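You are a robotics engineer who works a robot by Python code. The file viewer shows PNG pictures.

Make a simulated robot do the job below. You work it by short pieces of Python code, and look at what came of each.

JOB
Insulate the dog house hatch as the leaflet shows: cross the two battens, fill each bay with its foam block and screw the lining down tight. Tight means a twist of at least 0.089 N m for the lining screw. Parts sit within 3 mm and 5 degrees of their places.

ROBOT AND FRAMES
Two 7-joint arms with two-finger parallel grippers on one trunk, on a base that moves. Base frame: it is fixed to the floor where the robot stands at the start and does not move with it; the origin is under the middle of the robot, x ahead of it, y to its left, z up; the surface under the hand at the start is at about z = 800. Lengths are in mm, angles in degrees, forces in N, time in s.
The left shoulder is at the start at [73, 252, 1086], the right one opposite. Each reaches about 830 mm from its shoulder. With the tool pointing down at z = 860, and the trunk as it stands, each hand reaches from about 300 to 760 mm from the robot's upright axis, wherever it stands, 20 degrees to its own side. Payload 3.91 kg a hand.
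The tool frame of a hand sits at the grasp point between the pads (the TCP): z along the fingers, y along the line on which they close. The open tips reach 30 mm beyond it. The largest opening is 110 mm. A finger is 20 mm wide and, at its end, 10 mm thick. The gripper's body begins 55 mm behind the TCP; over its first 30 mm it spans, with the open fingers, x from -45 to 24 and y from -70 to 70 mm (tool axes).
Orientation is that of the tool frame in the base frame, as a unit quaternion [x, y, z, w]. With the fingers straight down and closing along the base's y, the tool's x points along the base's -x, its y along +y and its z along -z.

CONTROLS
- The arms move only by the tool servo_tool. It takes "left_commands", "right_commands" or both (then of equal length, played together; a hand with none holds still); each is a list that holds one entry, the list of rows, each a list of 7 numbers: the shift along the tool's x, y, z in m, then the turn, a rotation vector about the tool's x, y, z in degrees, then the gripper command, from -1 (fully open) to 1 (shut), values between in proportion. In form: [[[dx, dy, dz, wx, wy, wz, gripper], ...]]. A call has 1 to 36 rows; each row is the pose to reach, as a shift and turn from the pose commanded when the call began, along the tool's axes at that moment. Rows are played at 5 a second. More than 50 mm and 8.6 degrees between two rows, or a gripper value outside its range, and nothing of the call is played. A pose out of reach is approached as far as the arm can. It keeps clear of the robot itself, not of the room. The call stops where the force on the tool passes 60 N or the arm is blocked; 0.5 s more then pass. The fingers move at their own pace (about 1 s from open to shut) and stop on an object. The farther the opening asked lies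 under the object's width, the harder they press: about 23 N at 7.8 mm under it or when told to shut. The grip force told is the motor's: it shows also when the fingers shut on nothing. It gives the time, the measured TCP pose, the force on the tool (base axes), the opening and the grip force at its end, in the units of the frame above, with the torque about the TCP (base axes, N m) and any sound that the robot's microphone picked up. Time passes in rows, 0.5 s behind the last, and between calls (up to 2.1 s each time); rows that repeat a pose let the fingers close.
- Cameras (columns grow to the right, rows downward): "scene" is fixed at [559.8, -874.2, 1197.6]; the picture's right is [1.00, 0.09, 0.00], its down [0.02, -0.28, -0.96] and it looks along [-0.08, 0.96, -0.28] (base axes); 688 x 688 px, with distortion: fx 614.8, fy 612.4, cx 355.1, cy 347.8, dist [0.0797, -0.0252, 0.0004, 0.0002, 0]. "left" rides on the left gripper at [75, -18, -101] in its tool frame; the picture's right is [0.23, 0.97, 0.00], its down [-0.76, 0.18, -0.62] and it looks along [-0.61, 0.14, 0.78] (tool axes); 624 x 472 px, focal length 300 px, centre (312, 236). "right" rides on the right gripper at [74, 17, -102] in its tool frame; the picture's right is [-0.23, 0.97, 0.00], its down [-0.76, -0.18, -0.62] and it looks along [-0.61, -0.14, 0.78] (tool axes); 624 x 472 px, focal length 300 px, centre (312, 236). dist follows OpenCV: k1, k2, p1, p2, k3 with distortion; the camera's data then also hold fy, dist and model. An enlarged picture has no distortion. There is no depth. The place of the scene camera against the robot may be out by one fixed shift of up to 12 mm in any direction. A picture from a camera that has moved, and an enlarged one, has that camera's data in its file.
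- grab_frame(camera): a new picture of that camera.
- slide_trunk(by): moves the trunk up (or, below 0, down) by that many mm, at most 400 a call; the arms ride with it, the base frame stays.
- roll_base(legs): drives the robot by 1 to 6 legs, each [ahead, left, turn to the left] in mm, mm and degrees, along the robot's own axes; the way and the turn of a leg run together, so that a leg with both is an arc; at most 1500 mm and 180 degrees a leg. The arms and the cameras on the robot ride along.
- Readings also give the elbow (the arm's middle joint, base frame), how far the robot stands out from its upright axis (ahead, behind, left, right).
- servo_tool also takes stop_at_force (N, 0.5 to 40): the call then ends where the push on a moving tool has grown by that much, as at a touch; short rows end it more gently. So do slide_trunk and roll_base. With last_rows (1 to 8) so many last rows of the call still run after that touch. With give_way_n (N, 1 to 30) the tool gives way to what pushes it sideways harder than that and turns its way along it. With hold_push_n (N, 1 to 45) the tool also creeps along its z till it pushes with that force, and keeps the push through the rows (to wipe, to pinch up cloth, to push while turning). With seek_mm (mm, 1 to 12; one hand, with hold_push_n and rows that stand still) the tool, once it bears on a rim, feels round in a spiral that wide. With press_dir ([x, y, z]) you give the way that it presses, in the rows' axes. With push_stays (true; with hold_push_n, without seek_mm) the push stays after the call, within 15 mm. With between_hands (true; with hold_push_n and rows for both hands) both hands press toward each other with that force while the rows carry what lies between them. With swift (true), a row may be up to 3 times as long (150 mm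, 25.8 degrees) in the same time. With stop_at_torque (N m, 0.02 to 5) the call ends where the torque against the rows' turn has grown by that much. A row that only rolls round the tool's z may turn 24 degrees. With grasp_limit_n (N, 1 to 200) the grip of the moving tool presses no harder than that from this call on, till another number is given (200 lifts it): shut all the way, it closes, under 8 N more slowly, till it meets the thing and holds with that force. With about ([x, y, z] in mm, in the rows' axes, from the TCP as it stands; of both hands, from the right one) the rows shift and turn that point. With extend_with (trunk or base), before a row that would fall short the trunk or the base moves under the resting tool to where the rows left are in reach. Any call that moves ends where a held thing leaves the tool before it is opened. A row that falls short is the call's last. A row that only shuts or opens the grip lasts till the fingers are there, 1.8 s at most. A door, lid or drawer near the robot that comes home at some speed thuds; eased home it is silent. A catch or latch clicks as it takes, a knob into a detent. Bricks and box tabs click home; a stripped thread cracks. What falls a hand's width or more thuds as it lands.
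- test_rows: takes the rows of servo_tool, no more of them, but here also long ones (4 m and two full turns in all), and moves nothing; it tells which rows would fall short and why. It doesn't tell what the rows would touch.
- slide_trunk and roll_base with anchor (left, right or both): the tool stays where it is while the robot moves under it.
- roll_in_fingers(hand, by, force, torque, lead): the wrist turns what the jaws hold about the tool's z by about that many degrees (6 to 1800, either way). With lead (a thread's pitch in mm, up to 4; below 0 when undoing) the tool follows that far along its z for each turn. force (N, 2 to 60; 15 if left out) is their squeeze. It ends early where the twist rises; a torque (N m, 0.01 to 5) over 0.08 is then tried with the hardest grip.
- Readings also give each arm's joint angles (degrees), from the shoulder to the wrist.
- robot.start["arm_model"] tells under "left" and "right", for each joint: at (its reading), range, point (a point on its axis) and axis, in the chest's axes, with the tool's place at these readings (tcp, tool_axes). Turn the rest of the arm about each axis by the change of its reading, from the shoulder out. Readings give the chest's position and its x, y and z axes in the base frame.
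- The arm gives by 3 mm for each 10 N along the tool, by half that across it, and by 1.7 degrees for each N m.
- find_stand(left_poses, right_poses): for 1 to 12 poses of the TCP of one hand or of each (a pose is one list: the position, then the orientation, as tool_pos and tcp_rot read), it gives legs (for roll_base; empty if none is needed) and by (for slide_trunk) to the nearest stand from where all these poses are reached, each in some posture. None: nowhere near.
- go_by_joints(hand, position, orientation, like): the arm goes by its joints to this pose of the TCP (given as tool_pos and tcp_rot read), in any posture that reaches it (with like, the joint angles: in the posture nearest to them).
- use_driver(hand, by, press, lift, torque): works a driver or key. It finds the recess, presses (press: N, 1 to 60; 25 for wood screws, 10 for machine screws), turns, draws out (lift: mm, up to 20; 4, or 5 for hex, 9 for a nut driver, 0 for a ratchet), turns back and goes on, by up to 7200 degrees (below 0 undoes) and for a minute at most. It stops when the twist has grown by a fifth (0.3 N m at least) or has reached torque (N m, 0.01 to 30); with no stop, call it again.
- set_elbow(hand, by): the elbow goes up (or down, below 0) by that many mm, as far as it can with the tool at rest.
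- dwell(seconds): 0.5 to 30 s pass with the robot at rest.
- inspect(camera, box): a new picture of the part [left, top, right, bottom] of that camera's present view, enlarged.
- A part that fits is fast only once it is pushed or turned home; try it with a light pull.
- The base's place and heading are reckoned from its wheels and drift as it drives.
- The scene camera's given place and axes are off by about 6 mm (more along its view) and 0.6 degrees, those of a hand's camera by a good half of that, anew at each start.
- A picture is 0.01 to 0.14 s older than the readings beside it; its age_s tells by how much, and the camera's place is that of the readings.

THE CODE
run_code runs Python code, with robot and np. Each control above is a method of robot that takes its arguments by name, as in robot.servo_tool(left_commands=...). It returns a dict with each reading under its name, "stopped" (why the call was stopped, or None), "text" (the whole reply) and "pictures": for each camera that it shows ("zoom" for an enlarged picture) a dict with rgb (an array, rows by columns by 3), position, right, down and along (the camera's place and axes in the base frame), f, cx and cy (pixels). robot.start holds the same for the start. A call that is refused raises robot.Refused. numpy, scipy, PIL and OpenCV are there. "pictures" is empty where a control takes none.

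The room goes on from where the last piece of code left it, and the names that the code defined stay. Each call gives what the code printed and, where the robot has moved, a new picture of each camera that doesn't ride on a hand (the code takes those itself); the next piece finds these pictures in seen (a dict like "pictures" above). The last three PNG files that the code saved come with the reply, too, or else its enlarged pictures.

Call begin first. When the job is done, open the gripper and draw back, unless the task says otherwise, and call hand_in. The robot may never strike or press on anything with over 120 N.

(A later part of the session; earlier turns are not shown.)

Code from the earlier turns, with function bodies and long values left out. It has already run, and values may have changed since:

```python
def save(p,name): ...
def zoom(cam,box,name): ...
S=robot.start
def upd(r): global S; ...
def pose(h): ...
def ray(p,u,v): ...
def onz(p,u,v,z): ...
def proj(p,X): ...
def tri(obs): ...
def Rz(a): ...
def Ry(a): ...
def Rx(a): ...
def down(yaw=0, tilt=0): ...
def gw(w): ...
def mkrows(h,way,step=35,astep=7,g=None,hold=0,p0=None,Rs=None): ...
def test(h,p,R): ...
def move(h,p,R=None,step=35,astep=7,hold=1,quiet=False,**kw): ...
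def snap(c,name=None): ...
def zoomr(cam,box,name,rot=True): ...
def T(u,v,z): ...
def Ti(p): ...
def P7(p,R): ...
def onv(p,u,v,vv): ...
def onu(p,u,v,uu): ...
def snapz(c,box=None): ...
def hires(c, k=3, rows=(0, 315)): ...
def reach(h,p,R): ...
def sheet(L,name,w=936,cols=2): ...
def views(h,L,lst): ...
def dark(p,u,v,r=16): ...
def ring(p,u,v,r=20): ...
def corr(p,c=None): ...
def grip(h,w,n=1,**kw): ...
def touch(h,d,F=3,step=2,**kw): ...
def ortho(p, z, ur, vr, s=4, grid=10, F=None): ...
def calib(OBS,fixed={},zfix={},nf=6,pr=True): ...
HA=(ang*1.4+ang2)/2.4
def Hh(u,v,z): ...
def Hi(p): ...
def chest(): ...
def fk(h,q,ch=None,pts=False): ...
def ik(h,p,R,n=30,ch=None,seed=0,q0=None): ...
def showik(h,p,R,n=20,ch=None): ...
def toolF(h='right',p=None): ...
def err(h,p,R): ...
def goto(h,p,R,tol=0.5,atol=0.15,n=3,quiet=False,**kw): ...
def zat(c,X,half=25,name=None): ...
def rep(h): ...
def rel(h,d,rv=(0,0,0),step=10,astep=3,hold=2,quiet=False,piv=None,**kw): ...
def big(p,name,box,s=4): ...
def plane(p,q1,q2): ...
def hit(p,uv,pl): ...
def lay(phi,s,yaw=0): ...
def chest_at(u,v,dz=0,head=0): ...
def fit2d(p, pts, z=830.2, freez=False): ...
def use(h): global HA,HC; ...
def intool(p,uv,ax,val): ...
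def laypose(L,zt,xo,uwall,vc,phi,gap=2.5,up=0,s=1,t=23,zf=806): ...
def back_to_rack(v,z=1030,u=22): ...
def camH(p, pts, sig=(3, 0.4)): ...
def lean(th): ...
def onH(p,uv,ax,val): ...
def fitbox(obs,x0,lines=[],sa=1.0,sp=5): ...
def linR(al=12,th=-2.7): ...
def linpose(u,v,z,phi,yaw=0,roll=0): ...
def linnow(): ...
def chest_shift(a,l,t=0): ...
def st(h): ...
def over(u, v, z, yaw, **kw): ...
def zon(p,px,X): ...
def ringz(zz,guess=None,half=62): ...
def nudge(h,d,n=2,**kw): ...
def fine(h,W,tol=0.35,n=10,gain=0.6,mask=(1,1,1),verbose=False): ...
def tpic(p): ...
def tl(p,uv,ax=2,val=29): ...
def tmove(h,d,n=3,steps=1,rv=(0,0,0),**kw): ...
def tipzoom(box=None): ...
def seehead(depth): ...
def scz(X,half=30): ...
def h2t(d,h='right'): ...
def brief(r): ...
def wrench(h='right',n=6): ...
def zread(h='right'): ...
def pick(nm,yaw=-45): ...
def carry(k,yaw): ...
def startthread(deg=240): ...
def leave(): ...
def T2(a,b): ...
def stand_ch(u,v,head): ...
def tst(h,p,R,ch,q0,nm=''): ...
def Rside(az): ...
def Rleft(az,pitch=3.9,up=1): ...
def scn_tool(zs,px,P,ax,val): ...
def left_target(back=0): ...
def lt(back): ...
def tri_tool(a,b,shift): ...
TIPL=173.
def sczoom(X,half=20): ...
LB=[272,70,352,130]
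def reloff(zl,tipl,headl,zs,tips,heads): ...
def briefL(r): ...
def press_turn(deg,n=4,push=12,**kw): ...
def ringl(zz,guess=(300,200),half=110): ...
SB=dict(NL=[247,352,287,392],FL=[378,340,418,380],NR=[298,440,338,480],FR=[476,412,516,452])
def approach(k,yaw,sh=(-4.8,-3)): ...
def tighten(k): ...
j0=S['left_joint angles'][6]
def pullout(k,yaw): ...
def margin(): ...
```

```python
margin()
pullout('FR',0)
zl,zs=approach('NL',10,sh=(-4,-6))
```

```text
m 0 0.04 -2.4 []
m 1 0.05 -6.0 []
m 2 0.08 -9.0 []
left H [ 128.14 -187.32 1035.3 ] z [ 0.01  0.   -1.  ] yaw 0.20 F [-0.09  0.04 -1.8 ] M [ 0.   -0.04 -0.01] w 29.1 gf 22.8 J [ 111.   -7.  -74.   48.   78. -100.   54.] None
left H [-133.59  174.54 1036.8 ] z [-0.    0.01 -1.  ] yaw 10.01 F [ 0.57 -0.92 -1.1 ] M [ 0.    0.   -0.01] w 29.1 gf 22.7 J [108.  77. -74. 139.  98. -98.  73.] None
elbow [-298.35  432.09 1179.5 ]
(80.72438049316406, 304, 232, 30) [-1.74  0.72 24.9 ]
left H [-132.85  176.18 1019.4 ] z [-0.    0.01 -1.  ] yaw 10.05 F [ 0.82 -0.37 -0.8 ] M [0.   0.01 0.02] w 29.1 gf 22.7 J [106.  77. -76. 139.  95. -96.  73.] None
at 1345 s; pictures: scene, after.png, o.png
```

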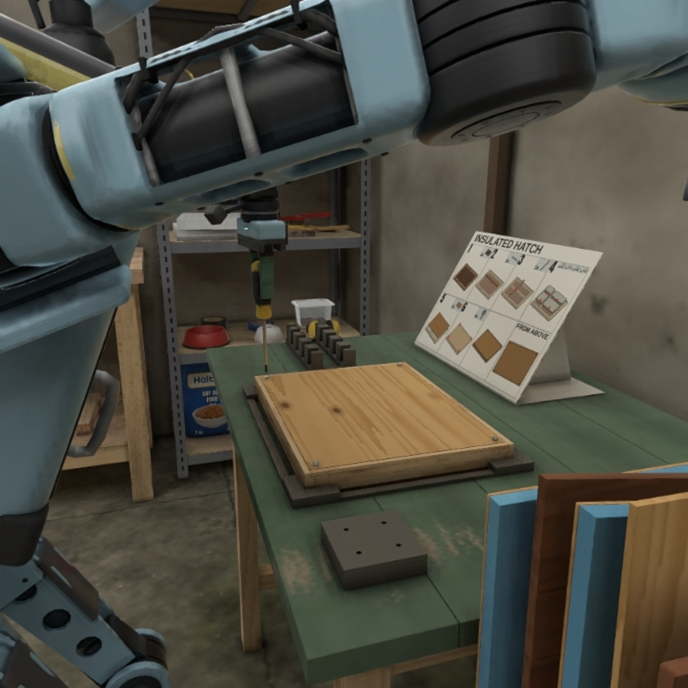

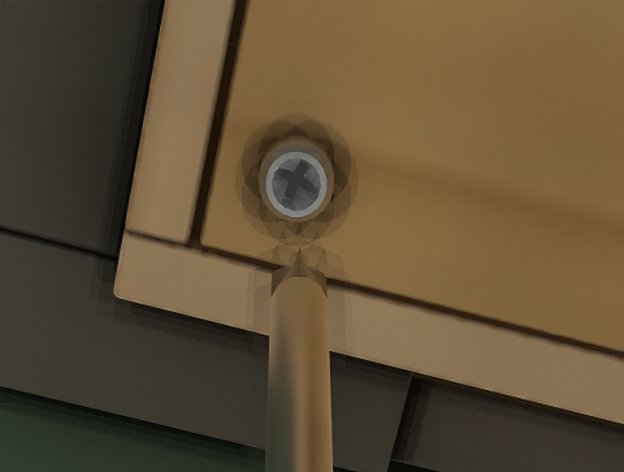

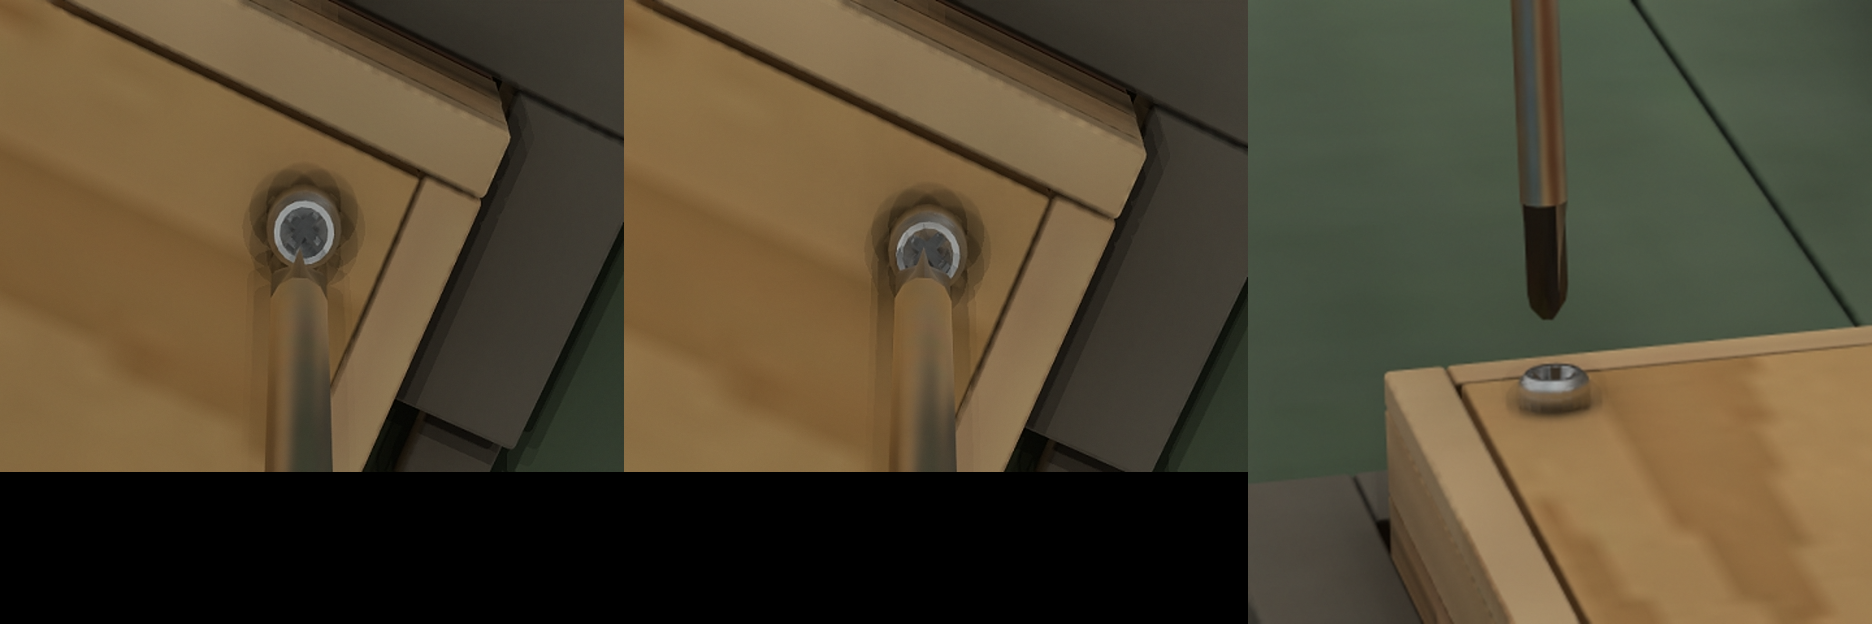

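```python
tmove('left',[-0.6,0.3,0],n=2)
tighten('NL')
print(S['text'][-600:])
```

```text
['t: 1366.5', 'turned: 20.0', 'stopped: the twist has grown']
left H [-131.1   177.15 1007.7 ] z [-0.01  0.01 -1.  ] yaw -63.18 F [-0.38 -0.6  -0.7 ] M [-0.14  0.03  0.  ] w 29.1 gf 23.1 J [ 99.  77. -72. 139.  92. -96.  -1.] the twist has grown
0 0.04 -2.8 []
  >> stopped in row 4 (left hand): the torque grew by the amount asked; the commanded pose is now the measured one
1 0.0 -4.7 []
  >> stopped in row 4 (left hand): the torque grew by the amount asked; the commanded pose is now the measured one
2 -0.01 -6.1 []
 [0.0, 0.0, -0.01]
right_width: 49.8
right_finger_force: 0.1
right_joint angles: [132.7, 35.3, -106.0, 57.2, -74.1, 96.0, 31.0]
right_elbow: [616.2, -495.0, 1272.8]
left joints allow a turn about the tool's z of: [160.0, -180.0]
trunk travel left (down, up): [-438.0, 76.0]
robot x, y, heading: [151.5, -243.5, 23.5]
stands out: [717.0, 280.0, 638.0, 491.0]
chest position: [179.7, -229.6, 1186.6]
chest axes: [[0.8461, 0.3734, -0.3805], [-0.4038, 0.9148, -0.0001], [0.348, 0.1537, 0.9248]]
stopped in row 4 (left hand): the torque grew by the amount asked; the commanded pose is now the measured one
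at 1373 s; pictures: scene, o.png
```

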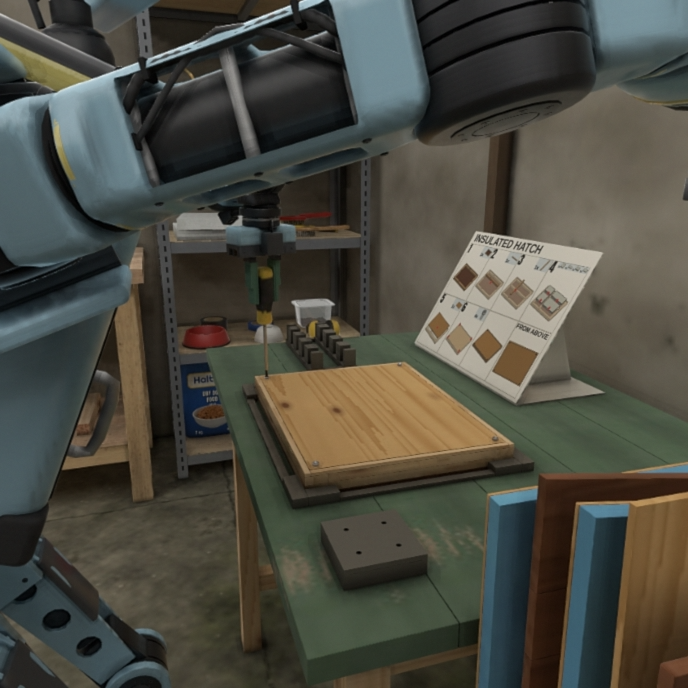

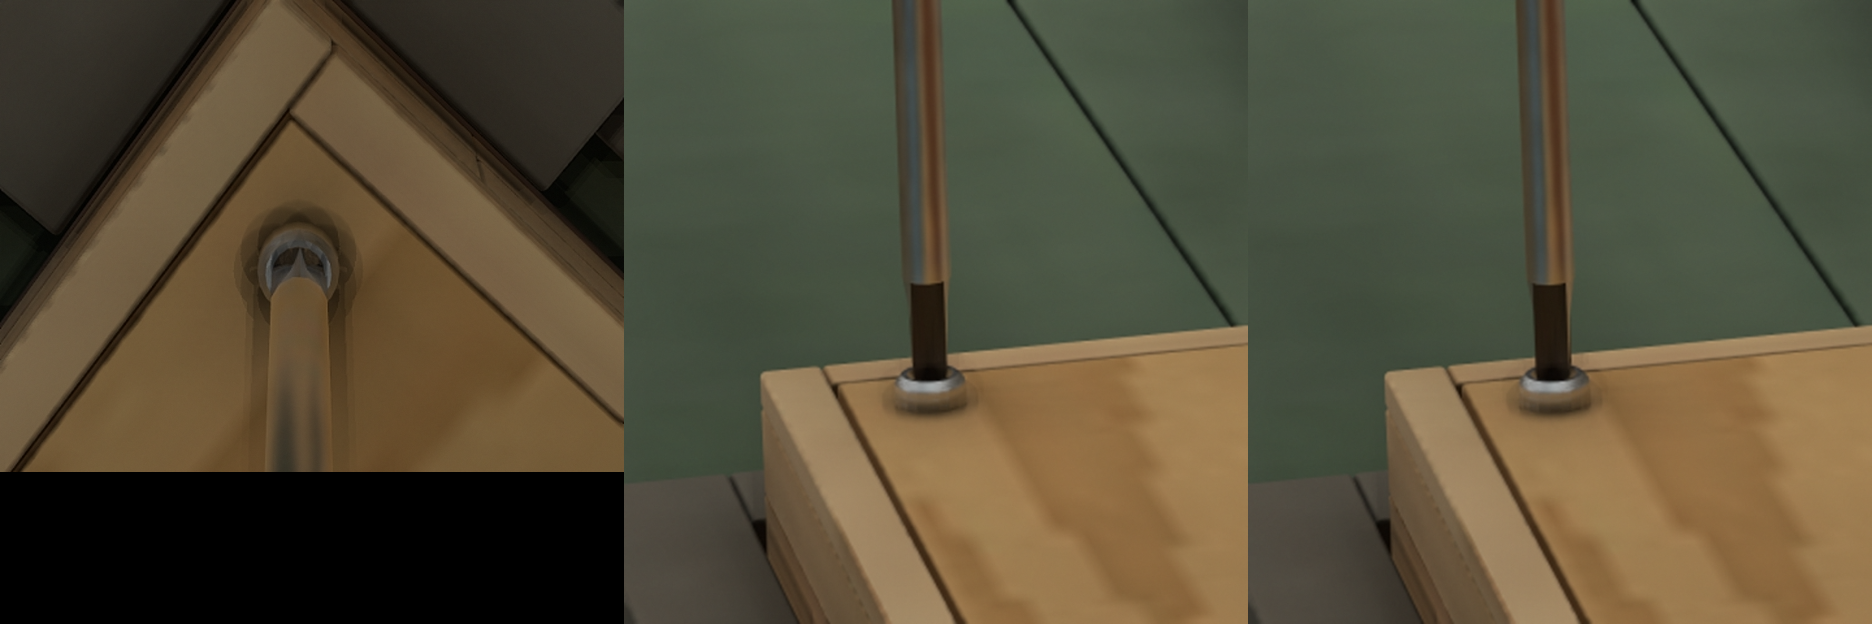

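```python
def creep(n=6,deg=0.75,rows_=3,push=12):
    out=[]; j0=S['left_joint angles'][6]
    for i in range(n):
        rows=[[0,0,0,0,0,deg*k/rows_,1] for k in range(1,rows_+1)]
        r=robot.servo_tool(left_commands=[rows],hold_push_n=push); upd(r)
        out.append((r['left_moment'][2],round(r['left_joint angles'][6]-j0,1),r['left_wrist_force'][2]))
        ex=[l for l in r['text'].split('\n') if not l.startswith(('right','chest','trunk','robot x','stands','left','t:'))]
        if ex: print(ex)
        if len(out)>=2 and out[-1][0]+out[-2][0]>0.28: break
    return out
press_turn(0,n=8)
print(creep(8))
np.set_printoptions(precision=3); print(wrench('left',4)); np.set_printoptions(precision=2)
```

```text
[(0.18, -0.1, 10.6), (0.14, -1.1, 10.9)]
(array([-0.4  , -0.848, 10.14 ]), array([-0.135,  0.09 ,  0.08 ]), array([0.023, 0.012, 0.027]))
at 1379 s; pictures: scene
```

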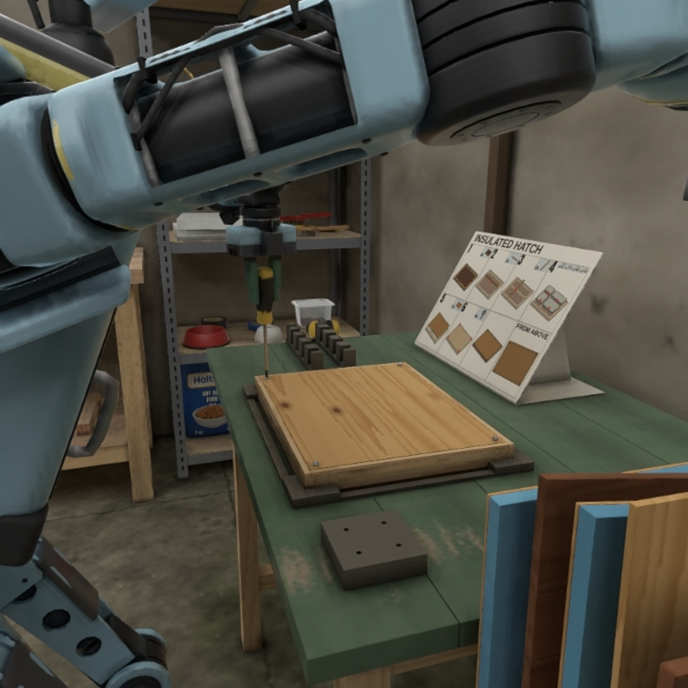

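```python
pullout('NL',10)
zl,zs=approach('FR',-30,sh=(-5.5,-7))
```

```text
left H [-130.25  177.09 1035.6 ] z [ 0.    0.01 -1.  ] yaw 10.16 F [ 0.02 -0.45 -1.5 ] M [ 0.04 -0.02 -0.01] w 29.1 gf 23.1 J [ 101.   77.  -68.  138.   96. -100.   72.] None
left H [ 124.44 -188.72 1033.6 ] z [ 0.01  0.   -1.  ] yaw -30.47 F [-0.37  0.39 -0.7 ] M [ 0.01 -0.02  0.  ] w 29.1 gf 22.8 J [114.  -6. -82.  48.  85. -97.  24.] None
elbow [ -79.17   43.02 1189.3 ]
(61.97161102294922, 313, 211, 30) [ 1.57  1.03 21.7 ]
left H [ 122.66 -187.81 1016.9 ] z [ 0.01  0.   -1.  ] yaw -30.47 F [-0.24  0.44 -0.8 ] M [0.01 0.02 0.01] w 29.1 gf 22.7 J [112.  -6. -82.  50.  84. -96.  25.] None
at 1391 s; pictures: scene, after.png, o.png
```

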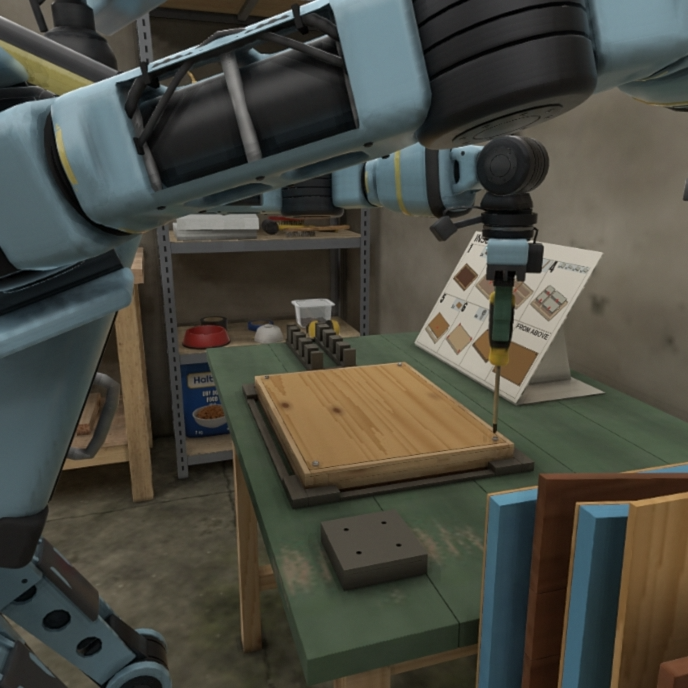

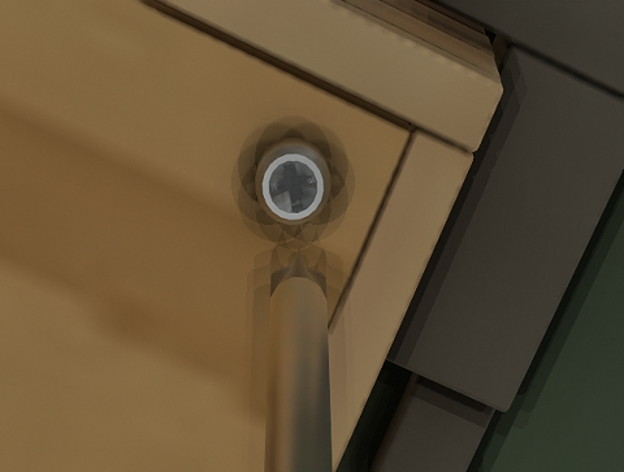

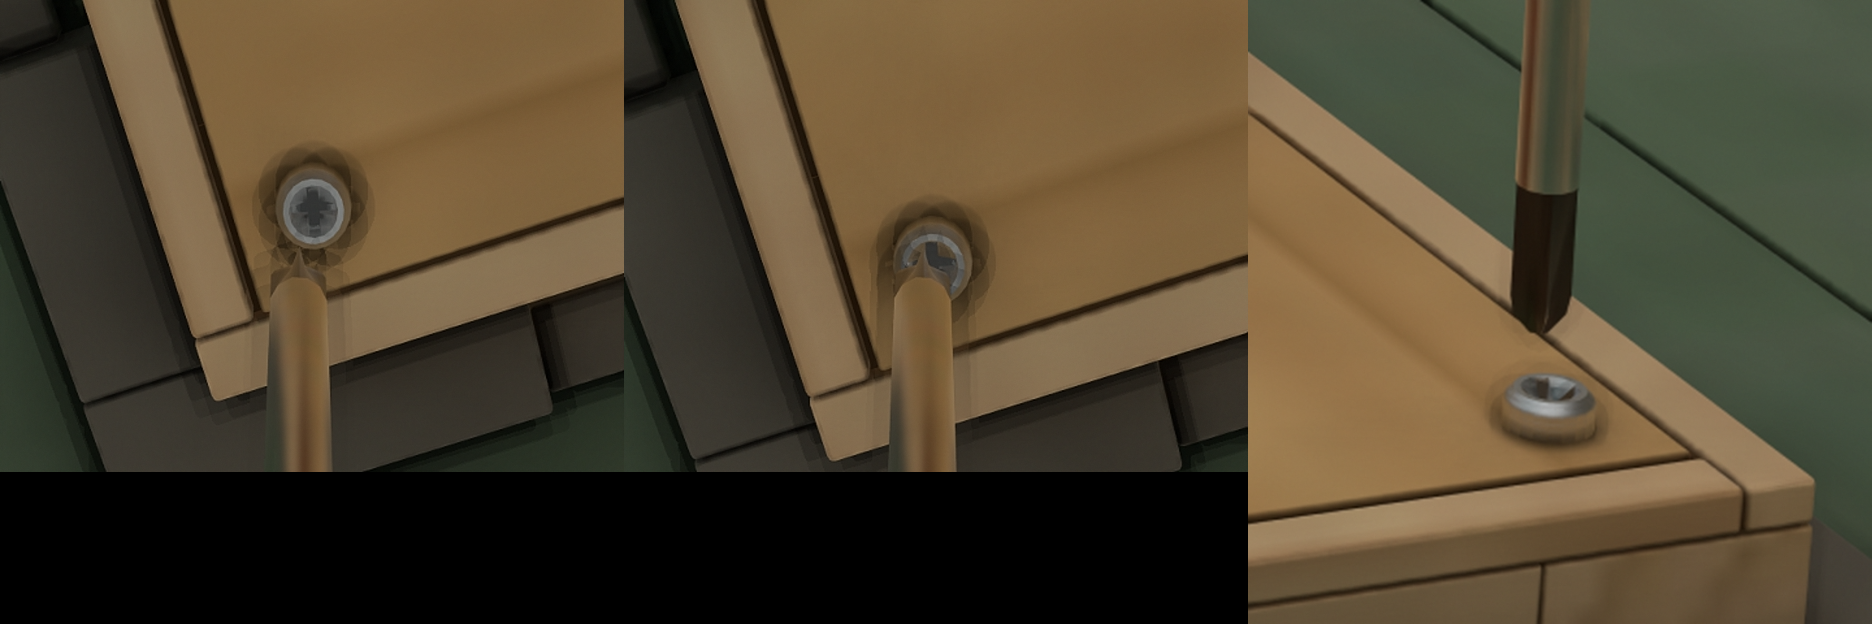

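```python
tmove('left',[-1.1,1.4,0],n=2)
tmove('left',[0,0,11],steps=16,n=2,stop_at_force=3); rep('left')
press_turn(0,n=10); rep('left')
zl=snapz('left',LB); zs=snapz('scene',SB['FR'])
if zread('left')<1009.5: print(creep(10))
zc=snapz('scene',SB['FR'])
sheet([zl,zs,zc],'o.png',w=624,cols=3)
```

```text
>> stopped in row 17 (left hand): the force on the tool changed by as much as was asked; the commanded pose now lies on the row's line, as far along as the tool got
left H [ 125.31 -187.03 1008.1 ] z [ 0. -0. -1.] yaw -30.47 F [-0.18  0.08  1.  ] M [ 0.03 -0.01  0.  ] w 29.1 gf 23.3 J [111.  -6. -83.  49.  84. -94.  24.] stopped in row 17 (left hand): the force on the tool changed by as much as was asked; the commanded pose now lies on the row's line, as far along as the tool got
left H [ 124.96 -187.32 1007.7 ] z [ 0.01  0.   -1.  ] yaw -30.36 F [-0.54  1.23 12.6 ] M [ 0.17 -0.03  0.08] w 29.1 gf 22.7 J [111.  -6. -83.  49.  84. -94.  24.] None
[(0.23, -0.3, 11.9), (0.13, -1.1, 11.1)]
at 1400 s; pictures: scene, o.png
```

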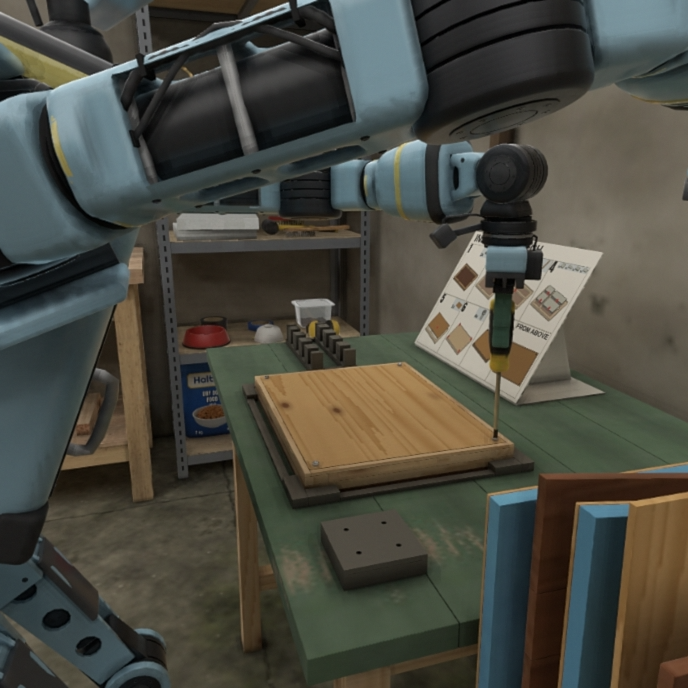

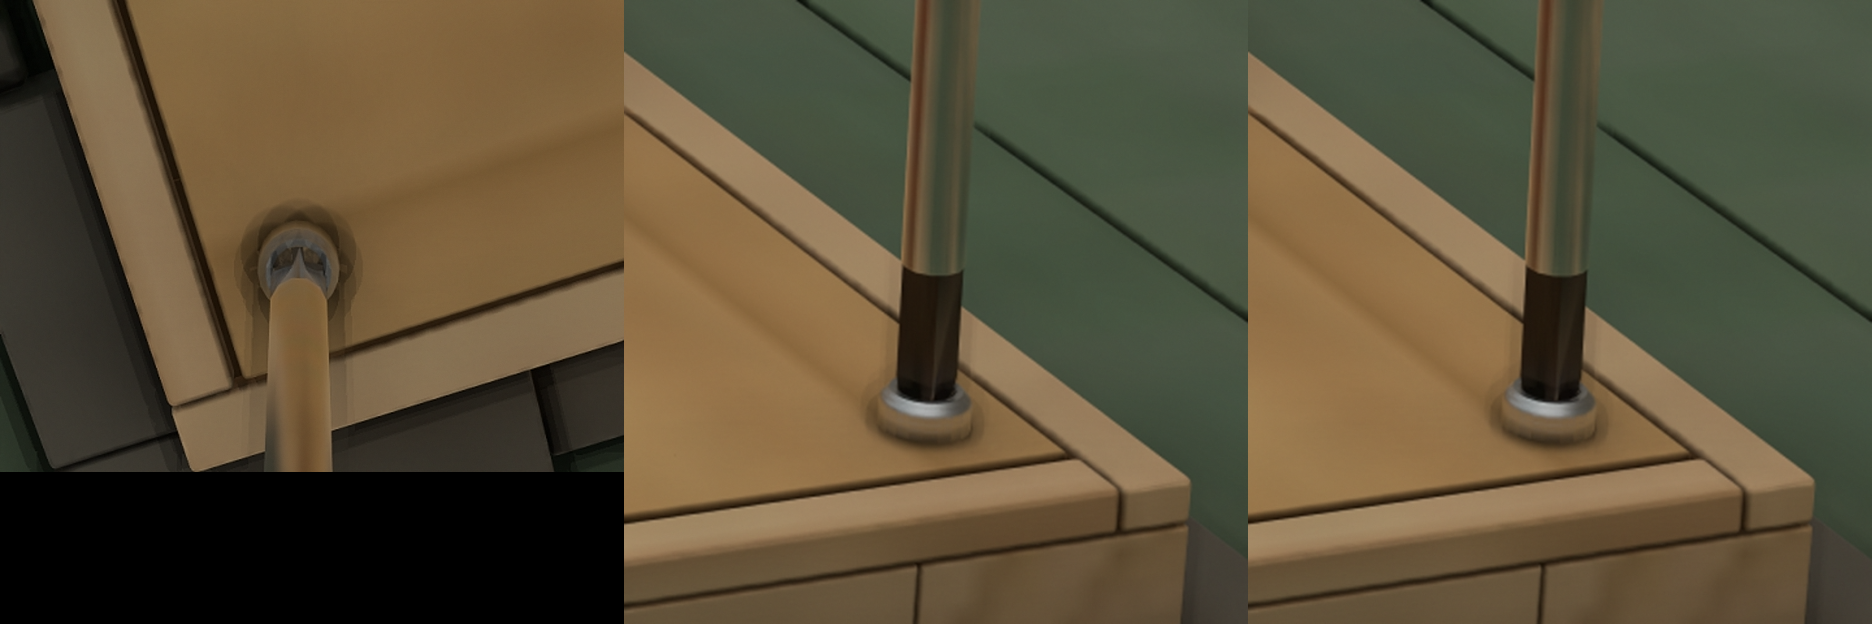

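```python
def pullout(k,yaw):
    tmove('left',[0,0,0],rv=(0,0,-0.6),n=1)
    tmove('left',[0,0,-26],steps=8,n=2,stop_at_force=6); rep('left')
pullout('FR',-30)
zl,zs=approach('NR',-55,sh=(-5,-3.5))
```

```text
left H [ 124.18 -187.84 1029.2 ] z [ 0.01 -0.   -1.  ] yaw -31.51 F [-0.18  0.08  0.1 ] M [-0.02 -0.01 -0.02] w 29.1 gf 23.2 J [112.  -6. -81.  49.  84. -96.  24.] None
left H [-139.35 -183.25 1032.9 ] z [ 0. -0. -1.] yaw -54.89 F [-0.87  0.5   0.  ] M [-0.04 -0.02 -0.01] w 29.1 gf 23.0 J [112.   6. -82. 114.  93. -97.  54.] None
elbow [ -68.96  115.98 1184.1 ]
(95.85246276855469, 327, 229, 30) [ 0.17  3.07 21.  ]
left H [-136.13 -182.18 1017.8 ] z [ 0. -0. -1.] yaw -54.89 F [ 0.76 -0.01 -0.5 ] M [-0.04  0.03  0.  ] w 29.1 gf 23.8 J [110.   6. -84. 114.  91. -96.  53.] None
at 1408 s; pictures: scene, o.png
```

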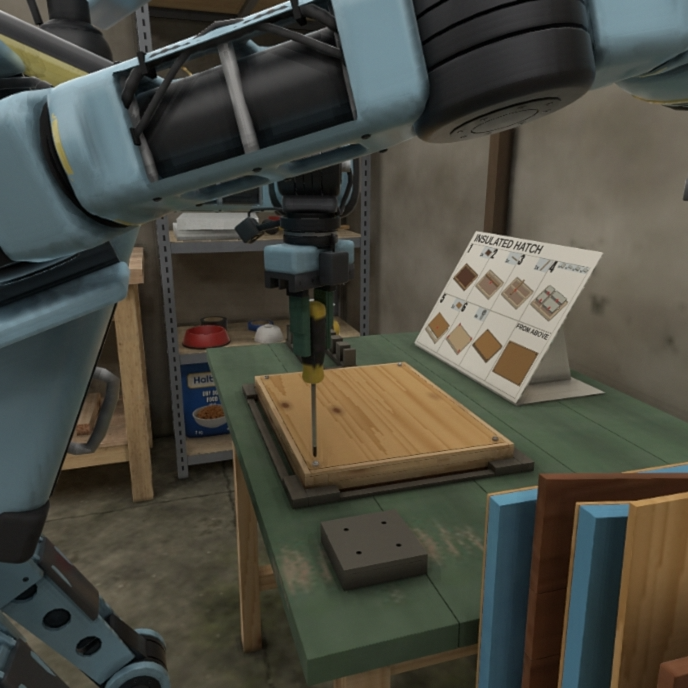

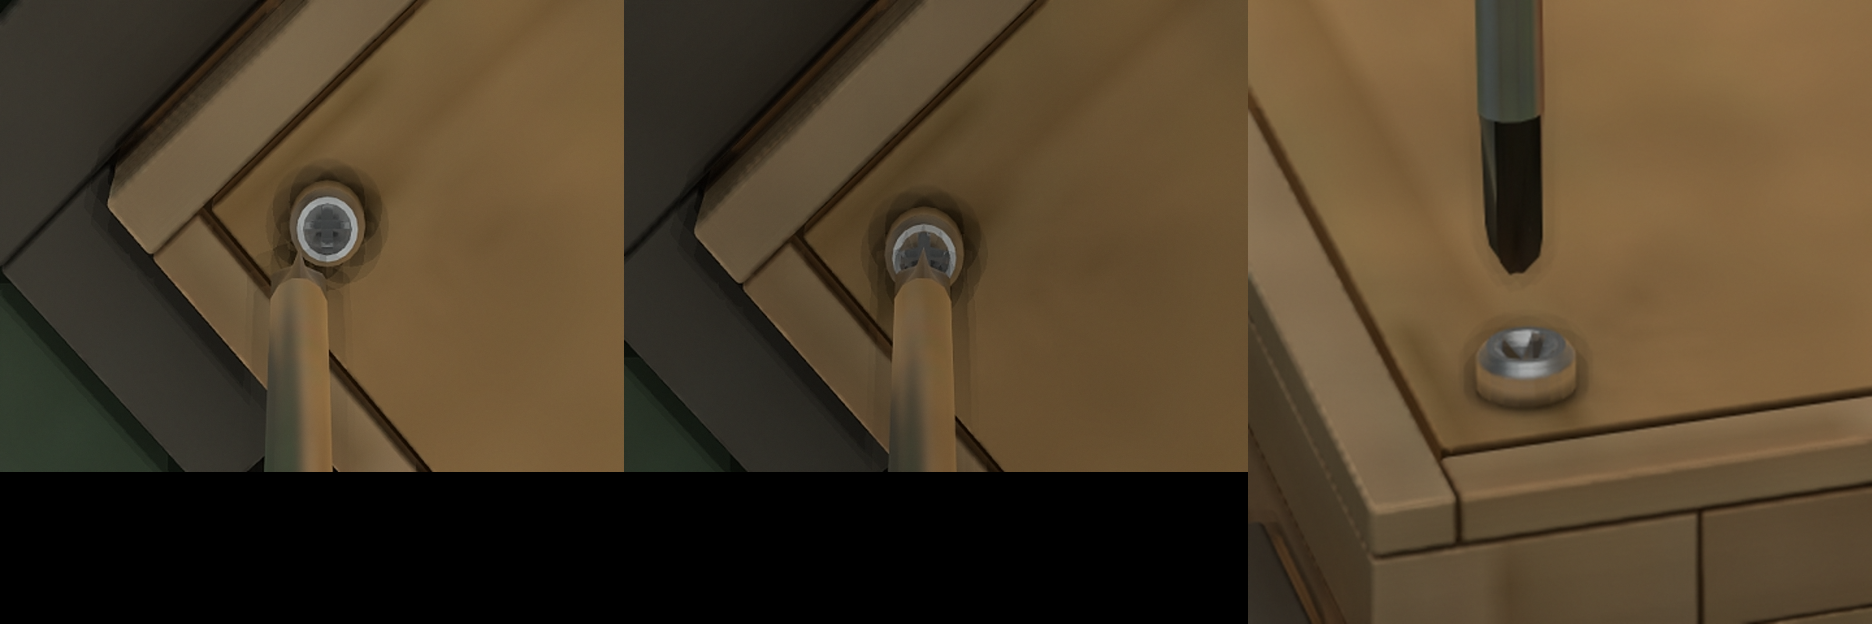

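```python
def readscrew(k,d):
    tmove('left',[d[0],d[1],0],n=2)
    tmove('left',[0,0,12],steps=16,n=2,stop_at_force=3)
    press_turn(0,n=10); rep('left')
    zl=snapz('left',LB); zs=snapz('scene',SB[k]); sheet([zl,zs],'in.png',w=624,cols=2)
    if zread('left')<1009.8: print(creep(8))
readscrew('NR',(-0.4,0.4))
pullout('NR',0)
zl,zs=approach('FL',-4,sh=(-2,-6.5))
```

```text
>> stopped in row 17 (left hand): the force on the tool changed by as much as was asked; the commanded pose now lies on the row's line, as far along as the tool got
left H [-135.57 -182.65 1008.5 ] z [ 0. -0. -1.] yaw -54.78 F [0.2  0.68 9.1 ] M [0.07 0.   0.  ] w 29.1 gf 23.6 J [109.   6. -85. 114.  89. -95.  53.] None
[(0.08, -0.6, 11.9), (0.08, -1.0, 11.2), (0.2, -1.7, 12.5), (0.14, -2.4, 11.2)]
left H [-138.05 -183.29 1030.8 ] z [ 0.01  0.   -1.  ] yaw -57.39 F [-0.8  -0.08 -0.4 ] M [-0.01  0.01  0.05] w 29.1 gf 22.9 J [111.   6. -83. 114.  92. -97.  51.] None
left H [ 129.32  173.19 1034.3 ] z [ 0. -0. -1.] yaw -3.66 F [ 0.31  0.19 -0.7 ] M [0.01 0.02 0.01] w 29.1 gf 23.2 J [110.  43. -80.  77.  87. -98.  30.] None
elbow [-140.52  320.4  1179.  ]
(70.50813293457031, 311, 214, 30) [ 1.03  0.92 22.4 ]
left H [ 129.11  175.16 1016.6 ] z [ 0. -0. -1.] yaw -3.66 F [ 0.74  0.43 -0.4 ] M [ 0.01 -0.05 -0.02] w 29.1 gf 23.2 J [108.  44. -80.  78.  86. -97.  30.] None
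at 1428 s; pictures: scene, in.png, o.png
```

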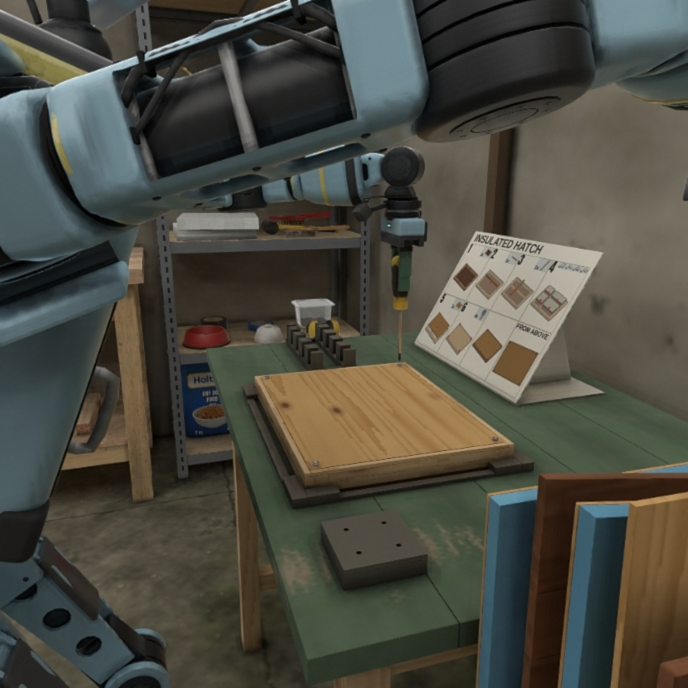

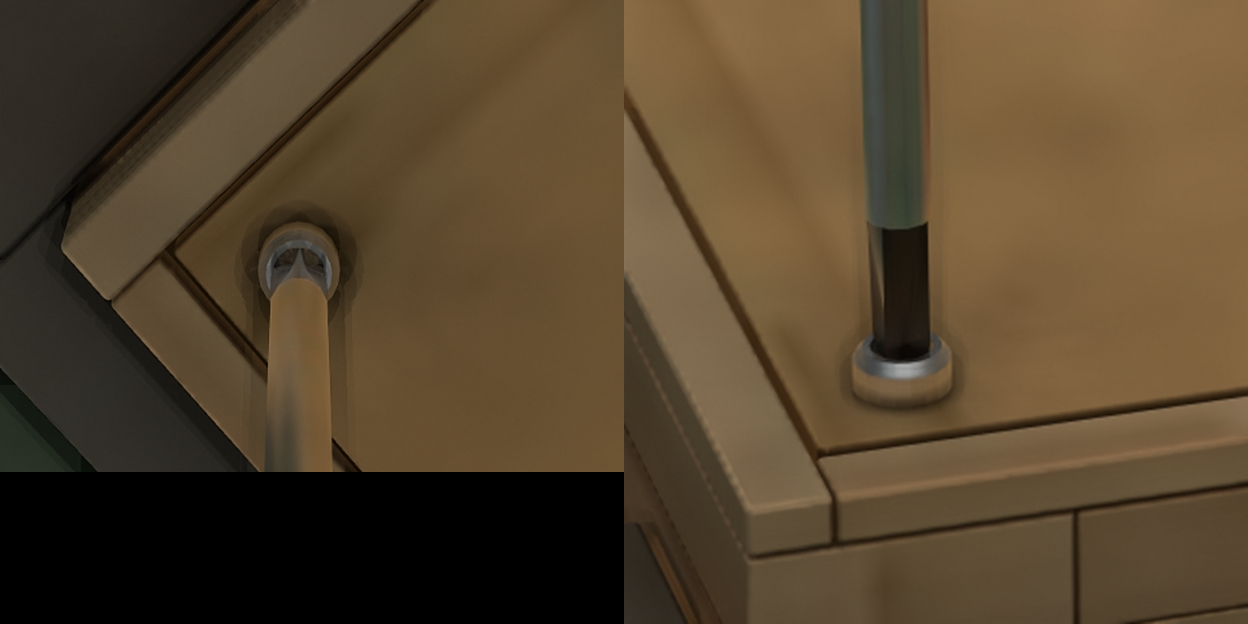

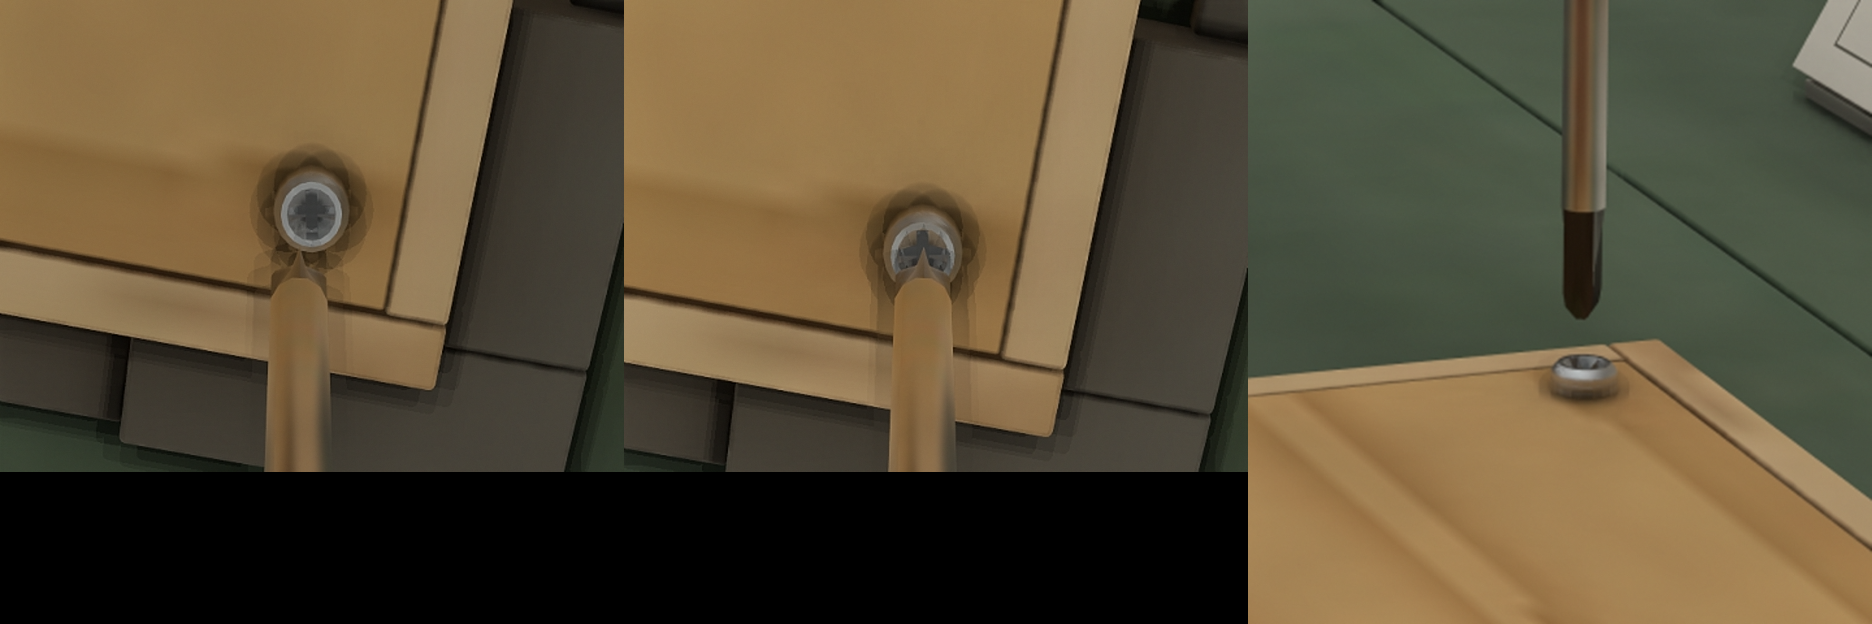

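```python
readscrew('FL',(-0.3,0.0))
pullout('FL',0)
tmove('left',[0,0,-40],steps=2,n=1); rep('left')
```

```text
>> stopped in row 17 (left hand): the force on the tool changed by as much as was asked; the commanded pose now lies on the row's line, as far along as the tool got
left H [ 130.    173.98 1007.5 ] z [ 0. -0. -1.] yaw -3.55 F [-0.13  0.93 11.2 ] M [0.11 0.08 0.03] w 29.1 gf 23.4 J [107.  44. -80.  78.  85. -96.  30.] None
[(0.07, -0.2, 10.1), (0.06, -0.9, 11.5), (0.11, -1.9, 9.6), (0.12, -2.7, 10.0), (0.12, -3.3, 11.2), (0.14, -4.5, 10.6), (0.08, -5.1, 10.7), (0.04, -6.1, 9.8)]
  >> stopped in row 4 (left hand): the force on the tool changed by as much as was asked; the commanded pose now lies on the row's line, as far along as the tool got
left H [ 128.23  174.67 1008.9 ] z [-0. -0. -1.] yaw -9.00 F [-0.07  0.58 -0.6 ] M [-0.03  0.11  0.04] w 29.1 gf 23.0 J [107.  44. -79.  78.  85. -97.  25.] stopped in row 4 (left hand): the force on the tool changed by as much as was asked; the commanded pose now lies on the row's line, as far along as the tool got
left H [ 129.32  174.18 1046.4 ] z [ 0. -0. -1.] yaw -9.00 F [-0.23  0.21  0.1 ] M [-0.   -0.01  0.01] w 29.1 gf 22.8 J [ 110.   43.  -77.   77.   86. -101.   25.] None
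at 1445 s; pictures: scene, in.png
```

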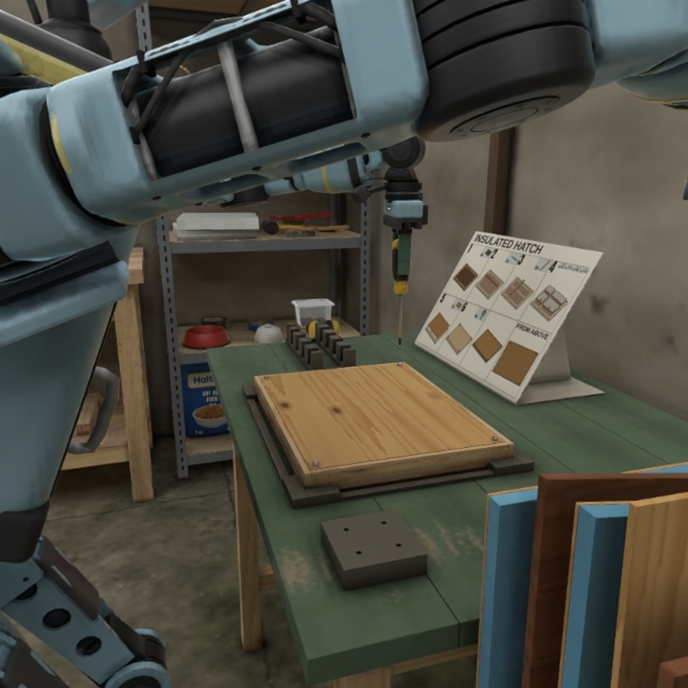

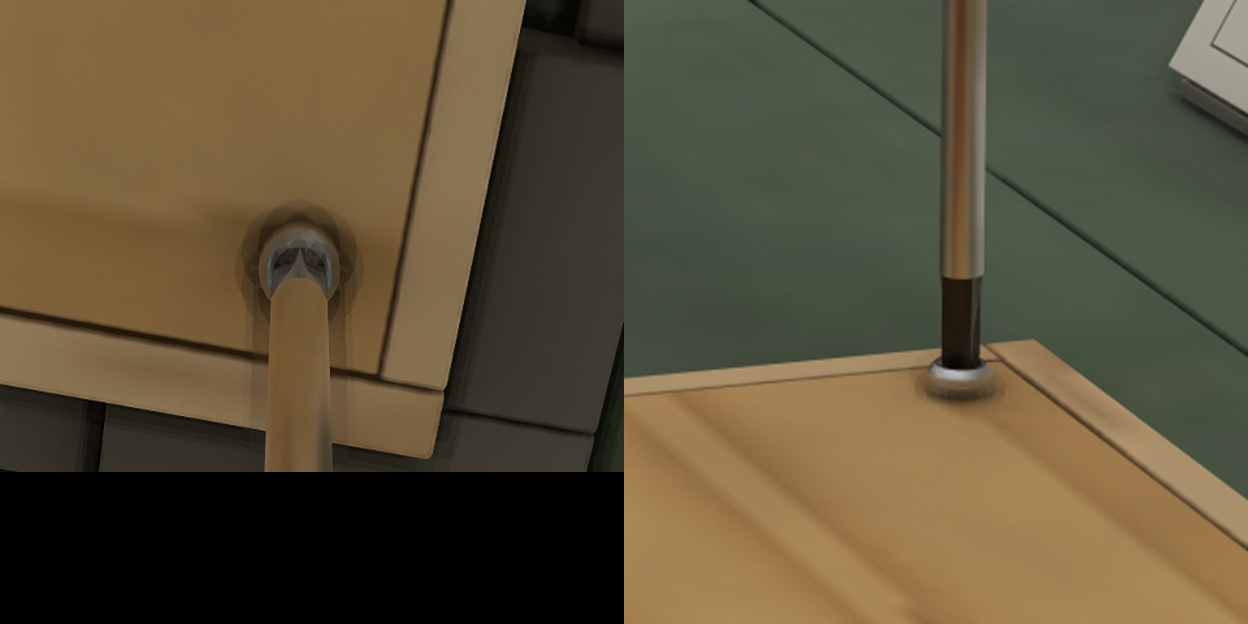

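```python
zl,zs=approach('FL',-9.3,sh=(-2.3,-6.3))
```

```text
left H [ 129.62  174.59 1032.5 ] z [ 0. -0. -1.] yaw -9.58 F [ 0.32 -0.26 -0.4 ] M [0.02 0.01 0.  ] w 29.1 gf 23.4 J [ 109.   43.  -77.   77.   85. -100.   24.] None
elbow [-138.75  320.92 1174.5 ]
(65.2736587524414, 300, 207, 30) [ 1.91 -0.64 20.6 ]
left H [ 126.7   174.93 1019.7 ] z [ 0. -0. -1.] yaw -9.58 F [-0.13 -0.05 -1.6 ] M [-0.06  0.02 -0.02] w 29.1 gf 22.9 J [107.  44. -77.  78.  84. -98.  24.] None
at 1449 s; pictures: scene, o.png
```

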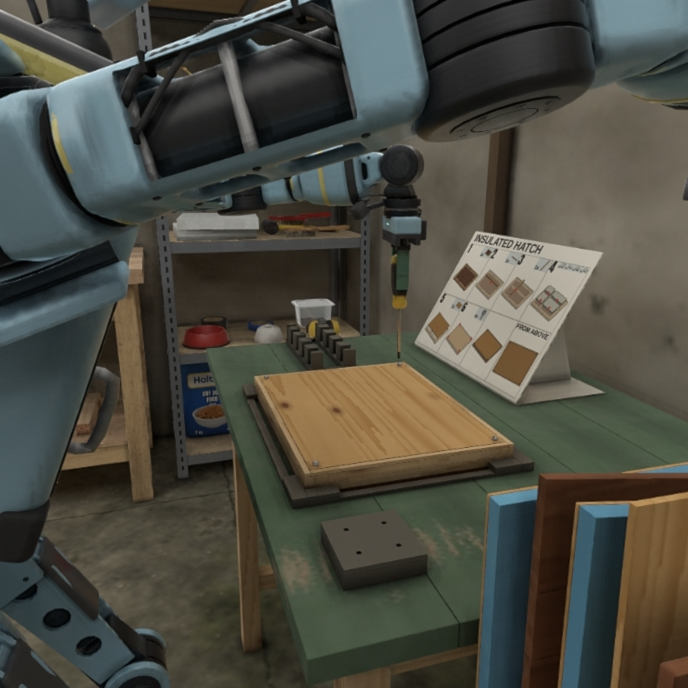

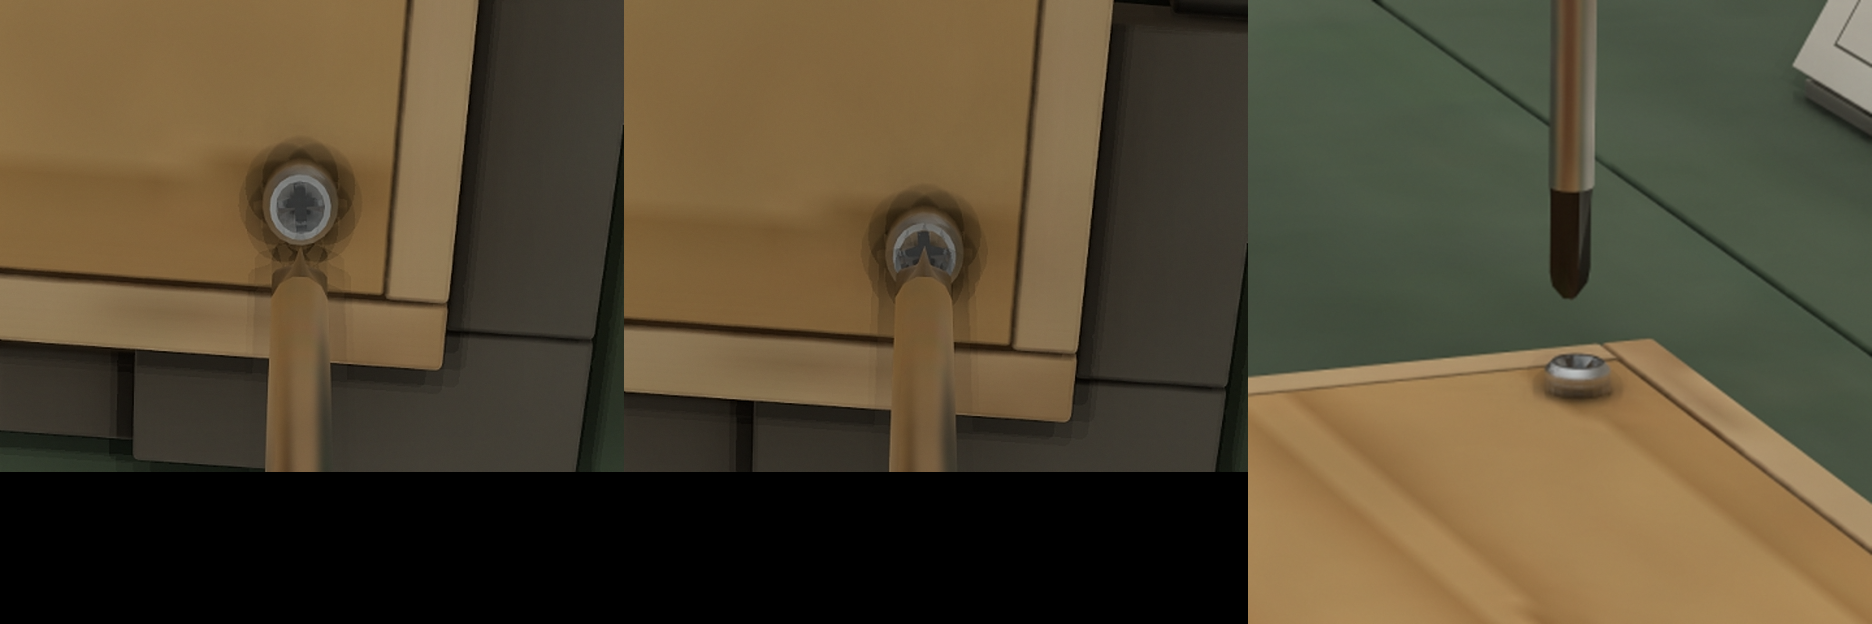

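```python
def extra(r): return [l for l in r['text'].split('\n') if not l.startswith(('right','chest','trunk','robot x','stands','left','t:'))]
tmove('left',[-0.7,0.1,0],n=2)
tmove('left',[0,0,14],steps=18,n=2,stop_at_force=3)
press_turn(0,n=10); rep('left')
zl=snapz('left',LB); zs=snapz('scene',SB['FL'])
np.set_printoptions(precision=3)
if zread('left')<1009.8:
    j0=S['left_joint angles'][6]
    for thr in (0.12,0.12):
        press_turn(-0.4,n=1); base=wrench('left',4)[1][2]
        r=press_turn(3,n=3,stop_at_torque=thr); print(thr,'base',round(base,3),r['left_moment'][2],round(S['left_joint angles'][6]-j0,1),extra(r))
np.set_printoptions(precision=2)
sheet([zl,zs],'in.png',w=624,cols=2)
```

```text
>> stopped in row 18 (left hand): the force on the tool changed by as much as was asked; the commanded pose now lies on the row's line, as far along as the tool got
left H [ 127.27  175.22 1008.  ] z [ 0.01  0.   -1.  ] yaw -9.34 F [-1.04  1.35 11.5 ] M [0.13 0.09 0.06] w 29.1 gf 22.6 J [106.  44. -77.  78.  83. -97.  25.] None
  >> stopped in row 3 (left hand): the torque grew by the amount asked; the commanded pose is now the measured one
0.12 base 0.048 0.02 -0.9 ['stopped in row 3 (left hand): the torque grew by the amount asked; the commanded pose is now the measured one']
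  >> stopped in row 3 (left hand): the torque grew by the amount asked; the commanded pose is now the measured one
0.12 base 0.028 0.05 -1.8 ['stopped in row 3 (left hand): the torque grew by the amount asked; the commanded pose is now the measured one']
at 1464 s; pictures: scene, in.png
```

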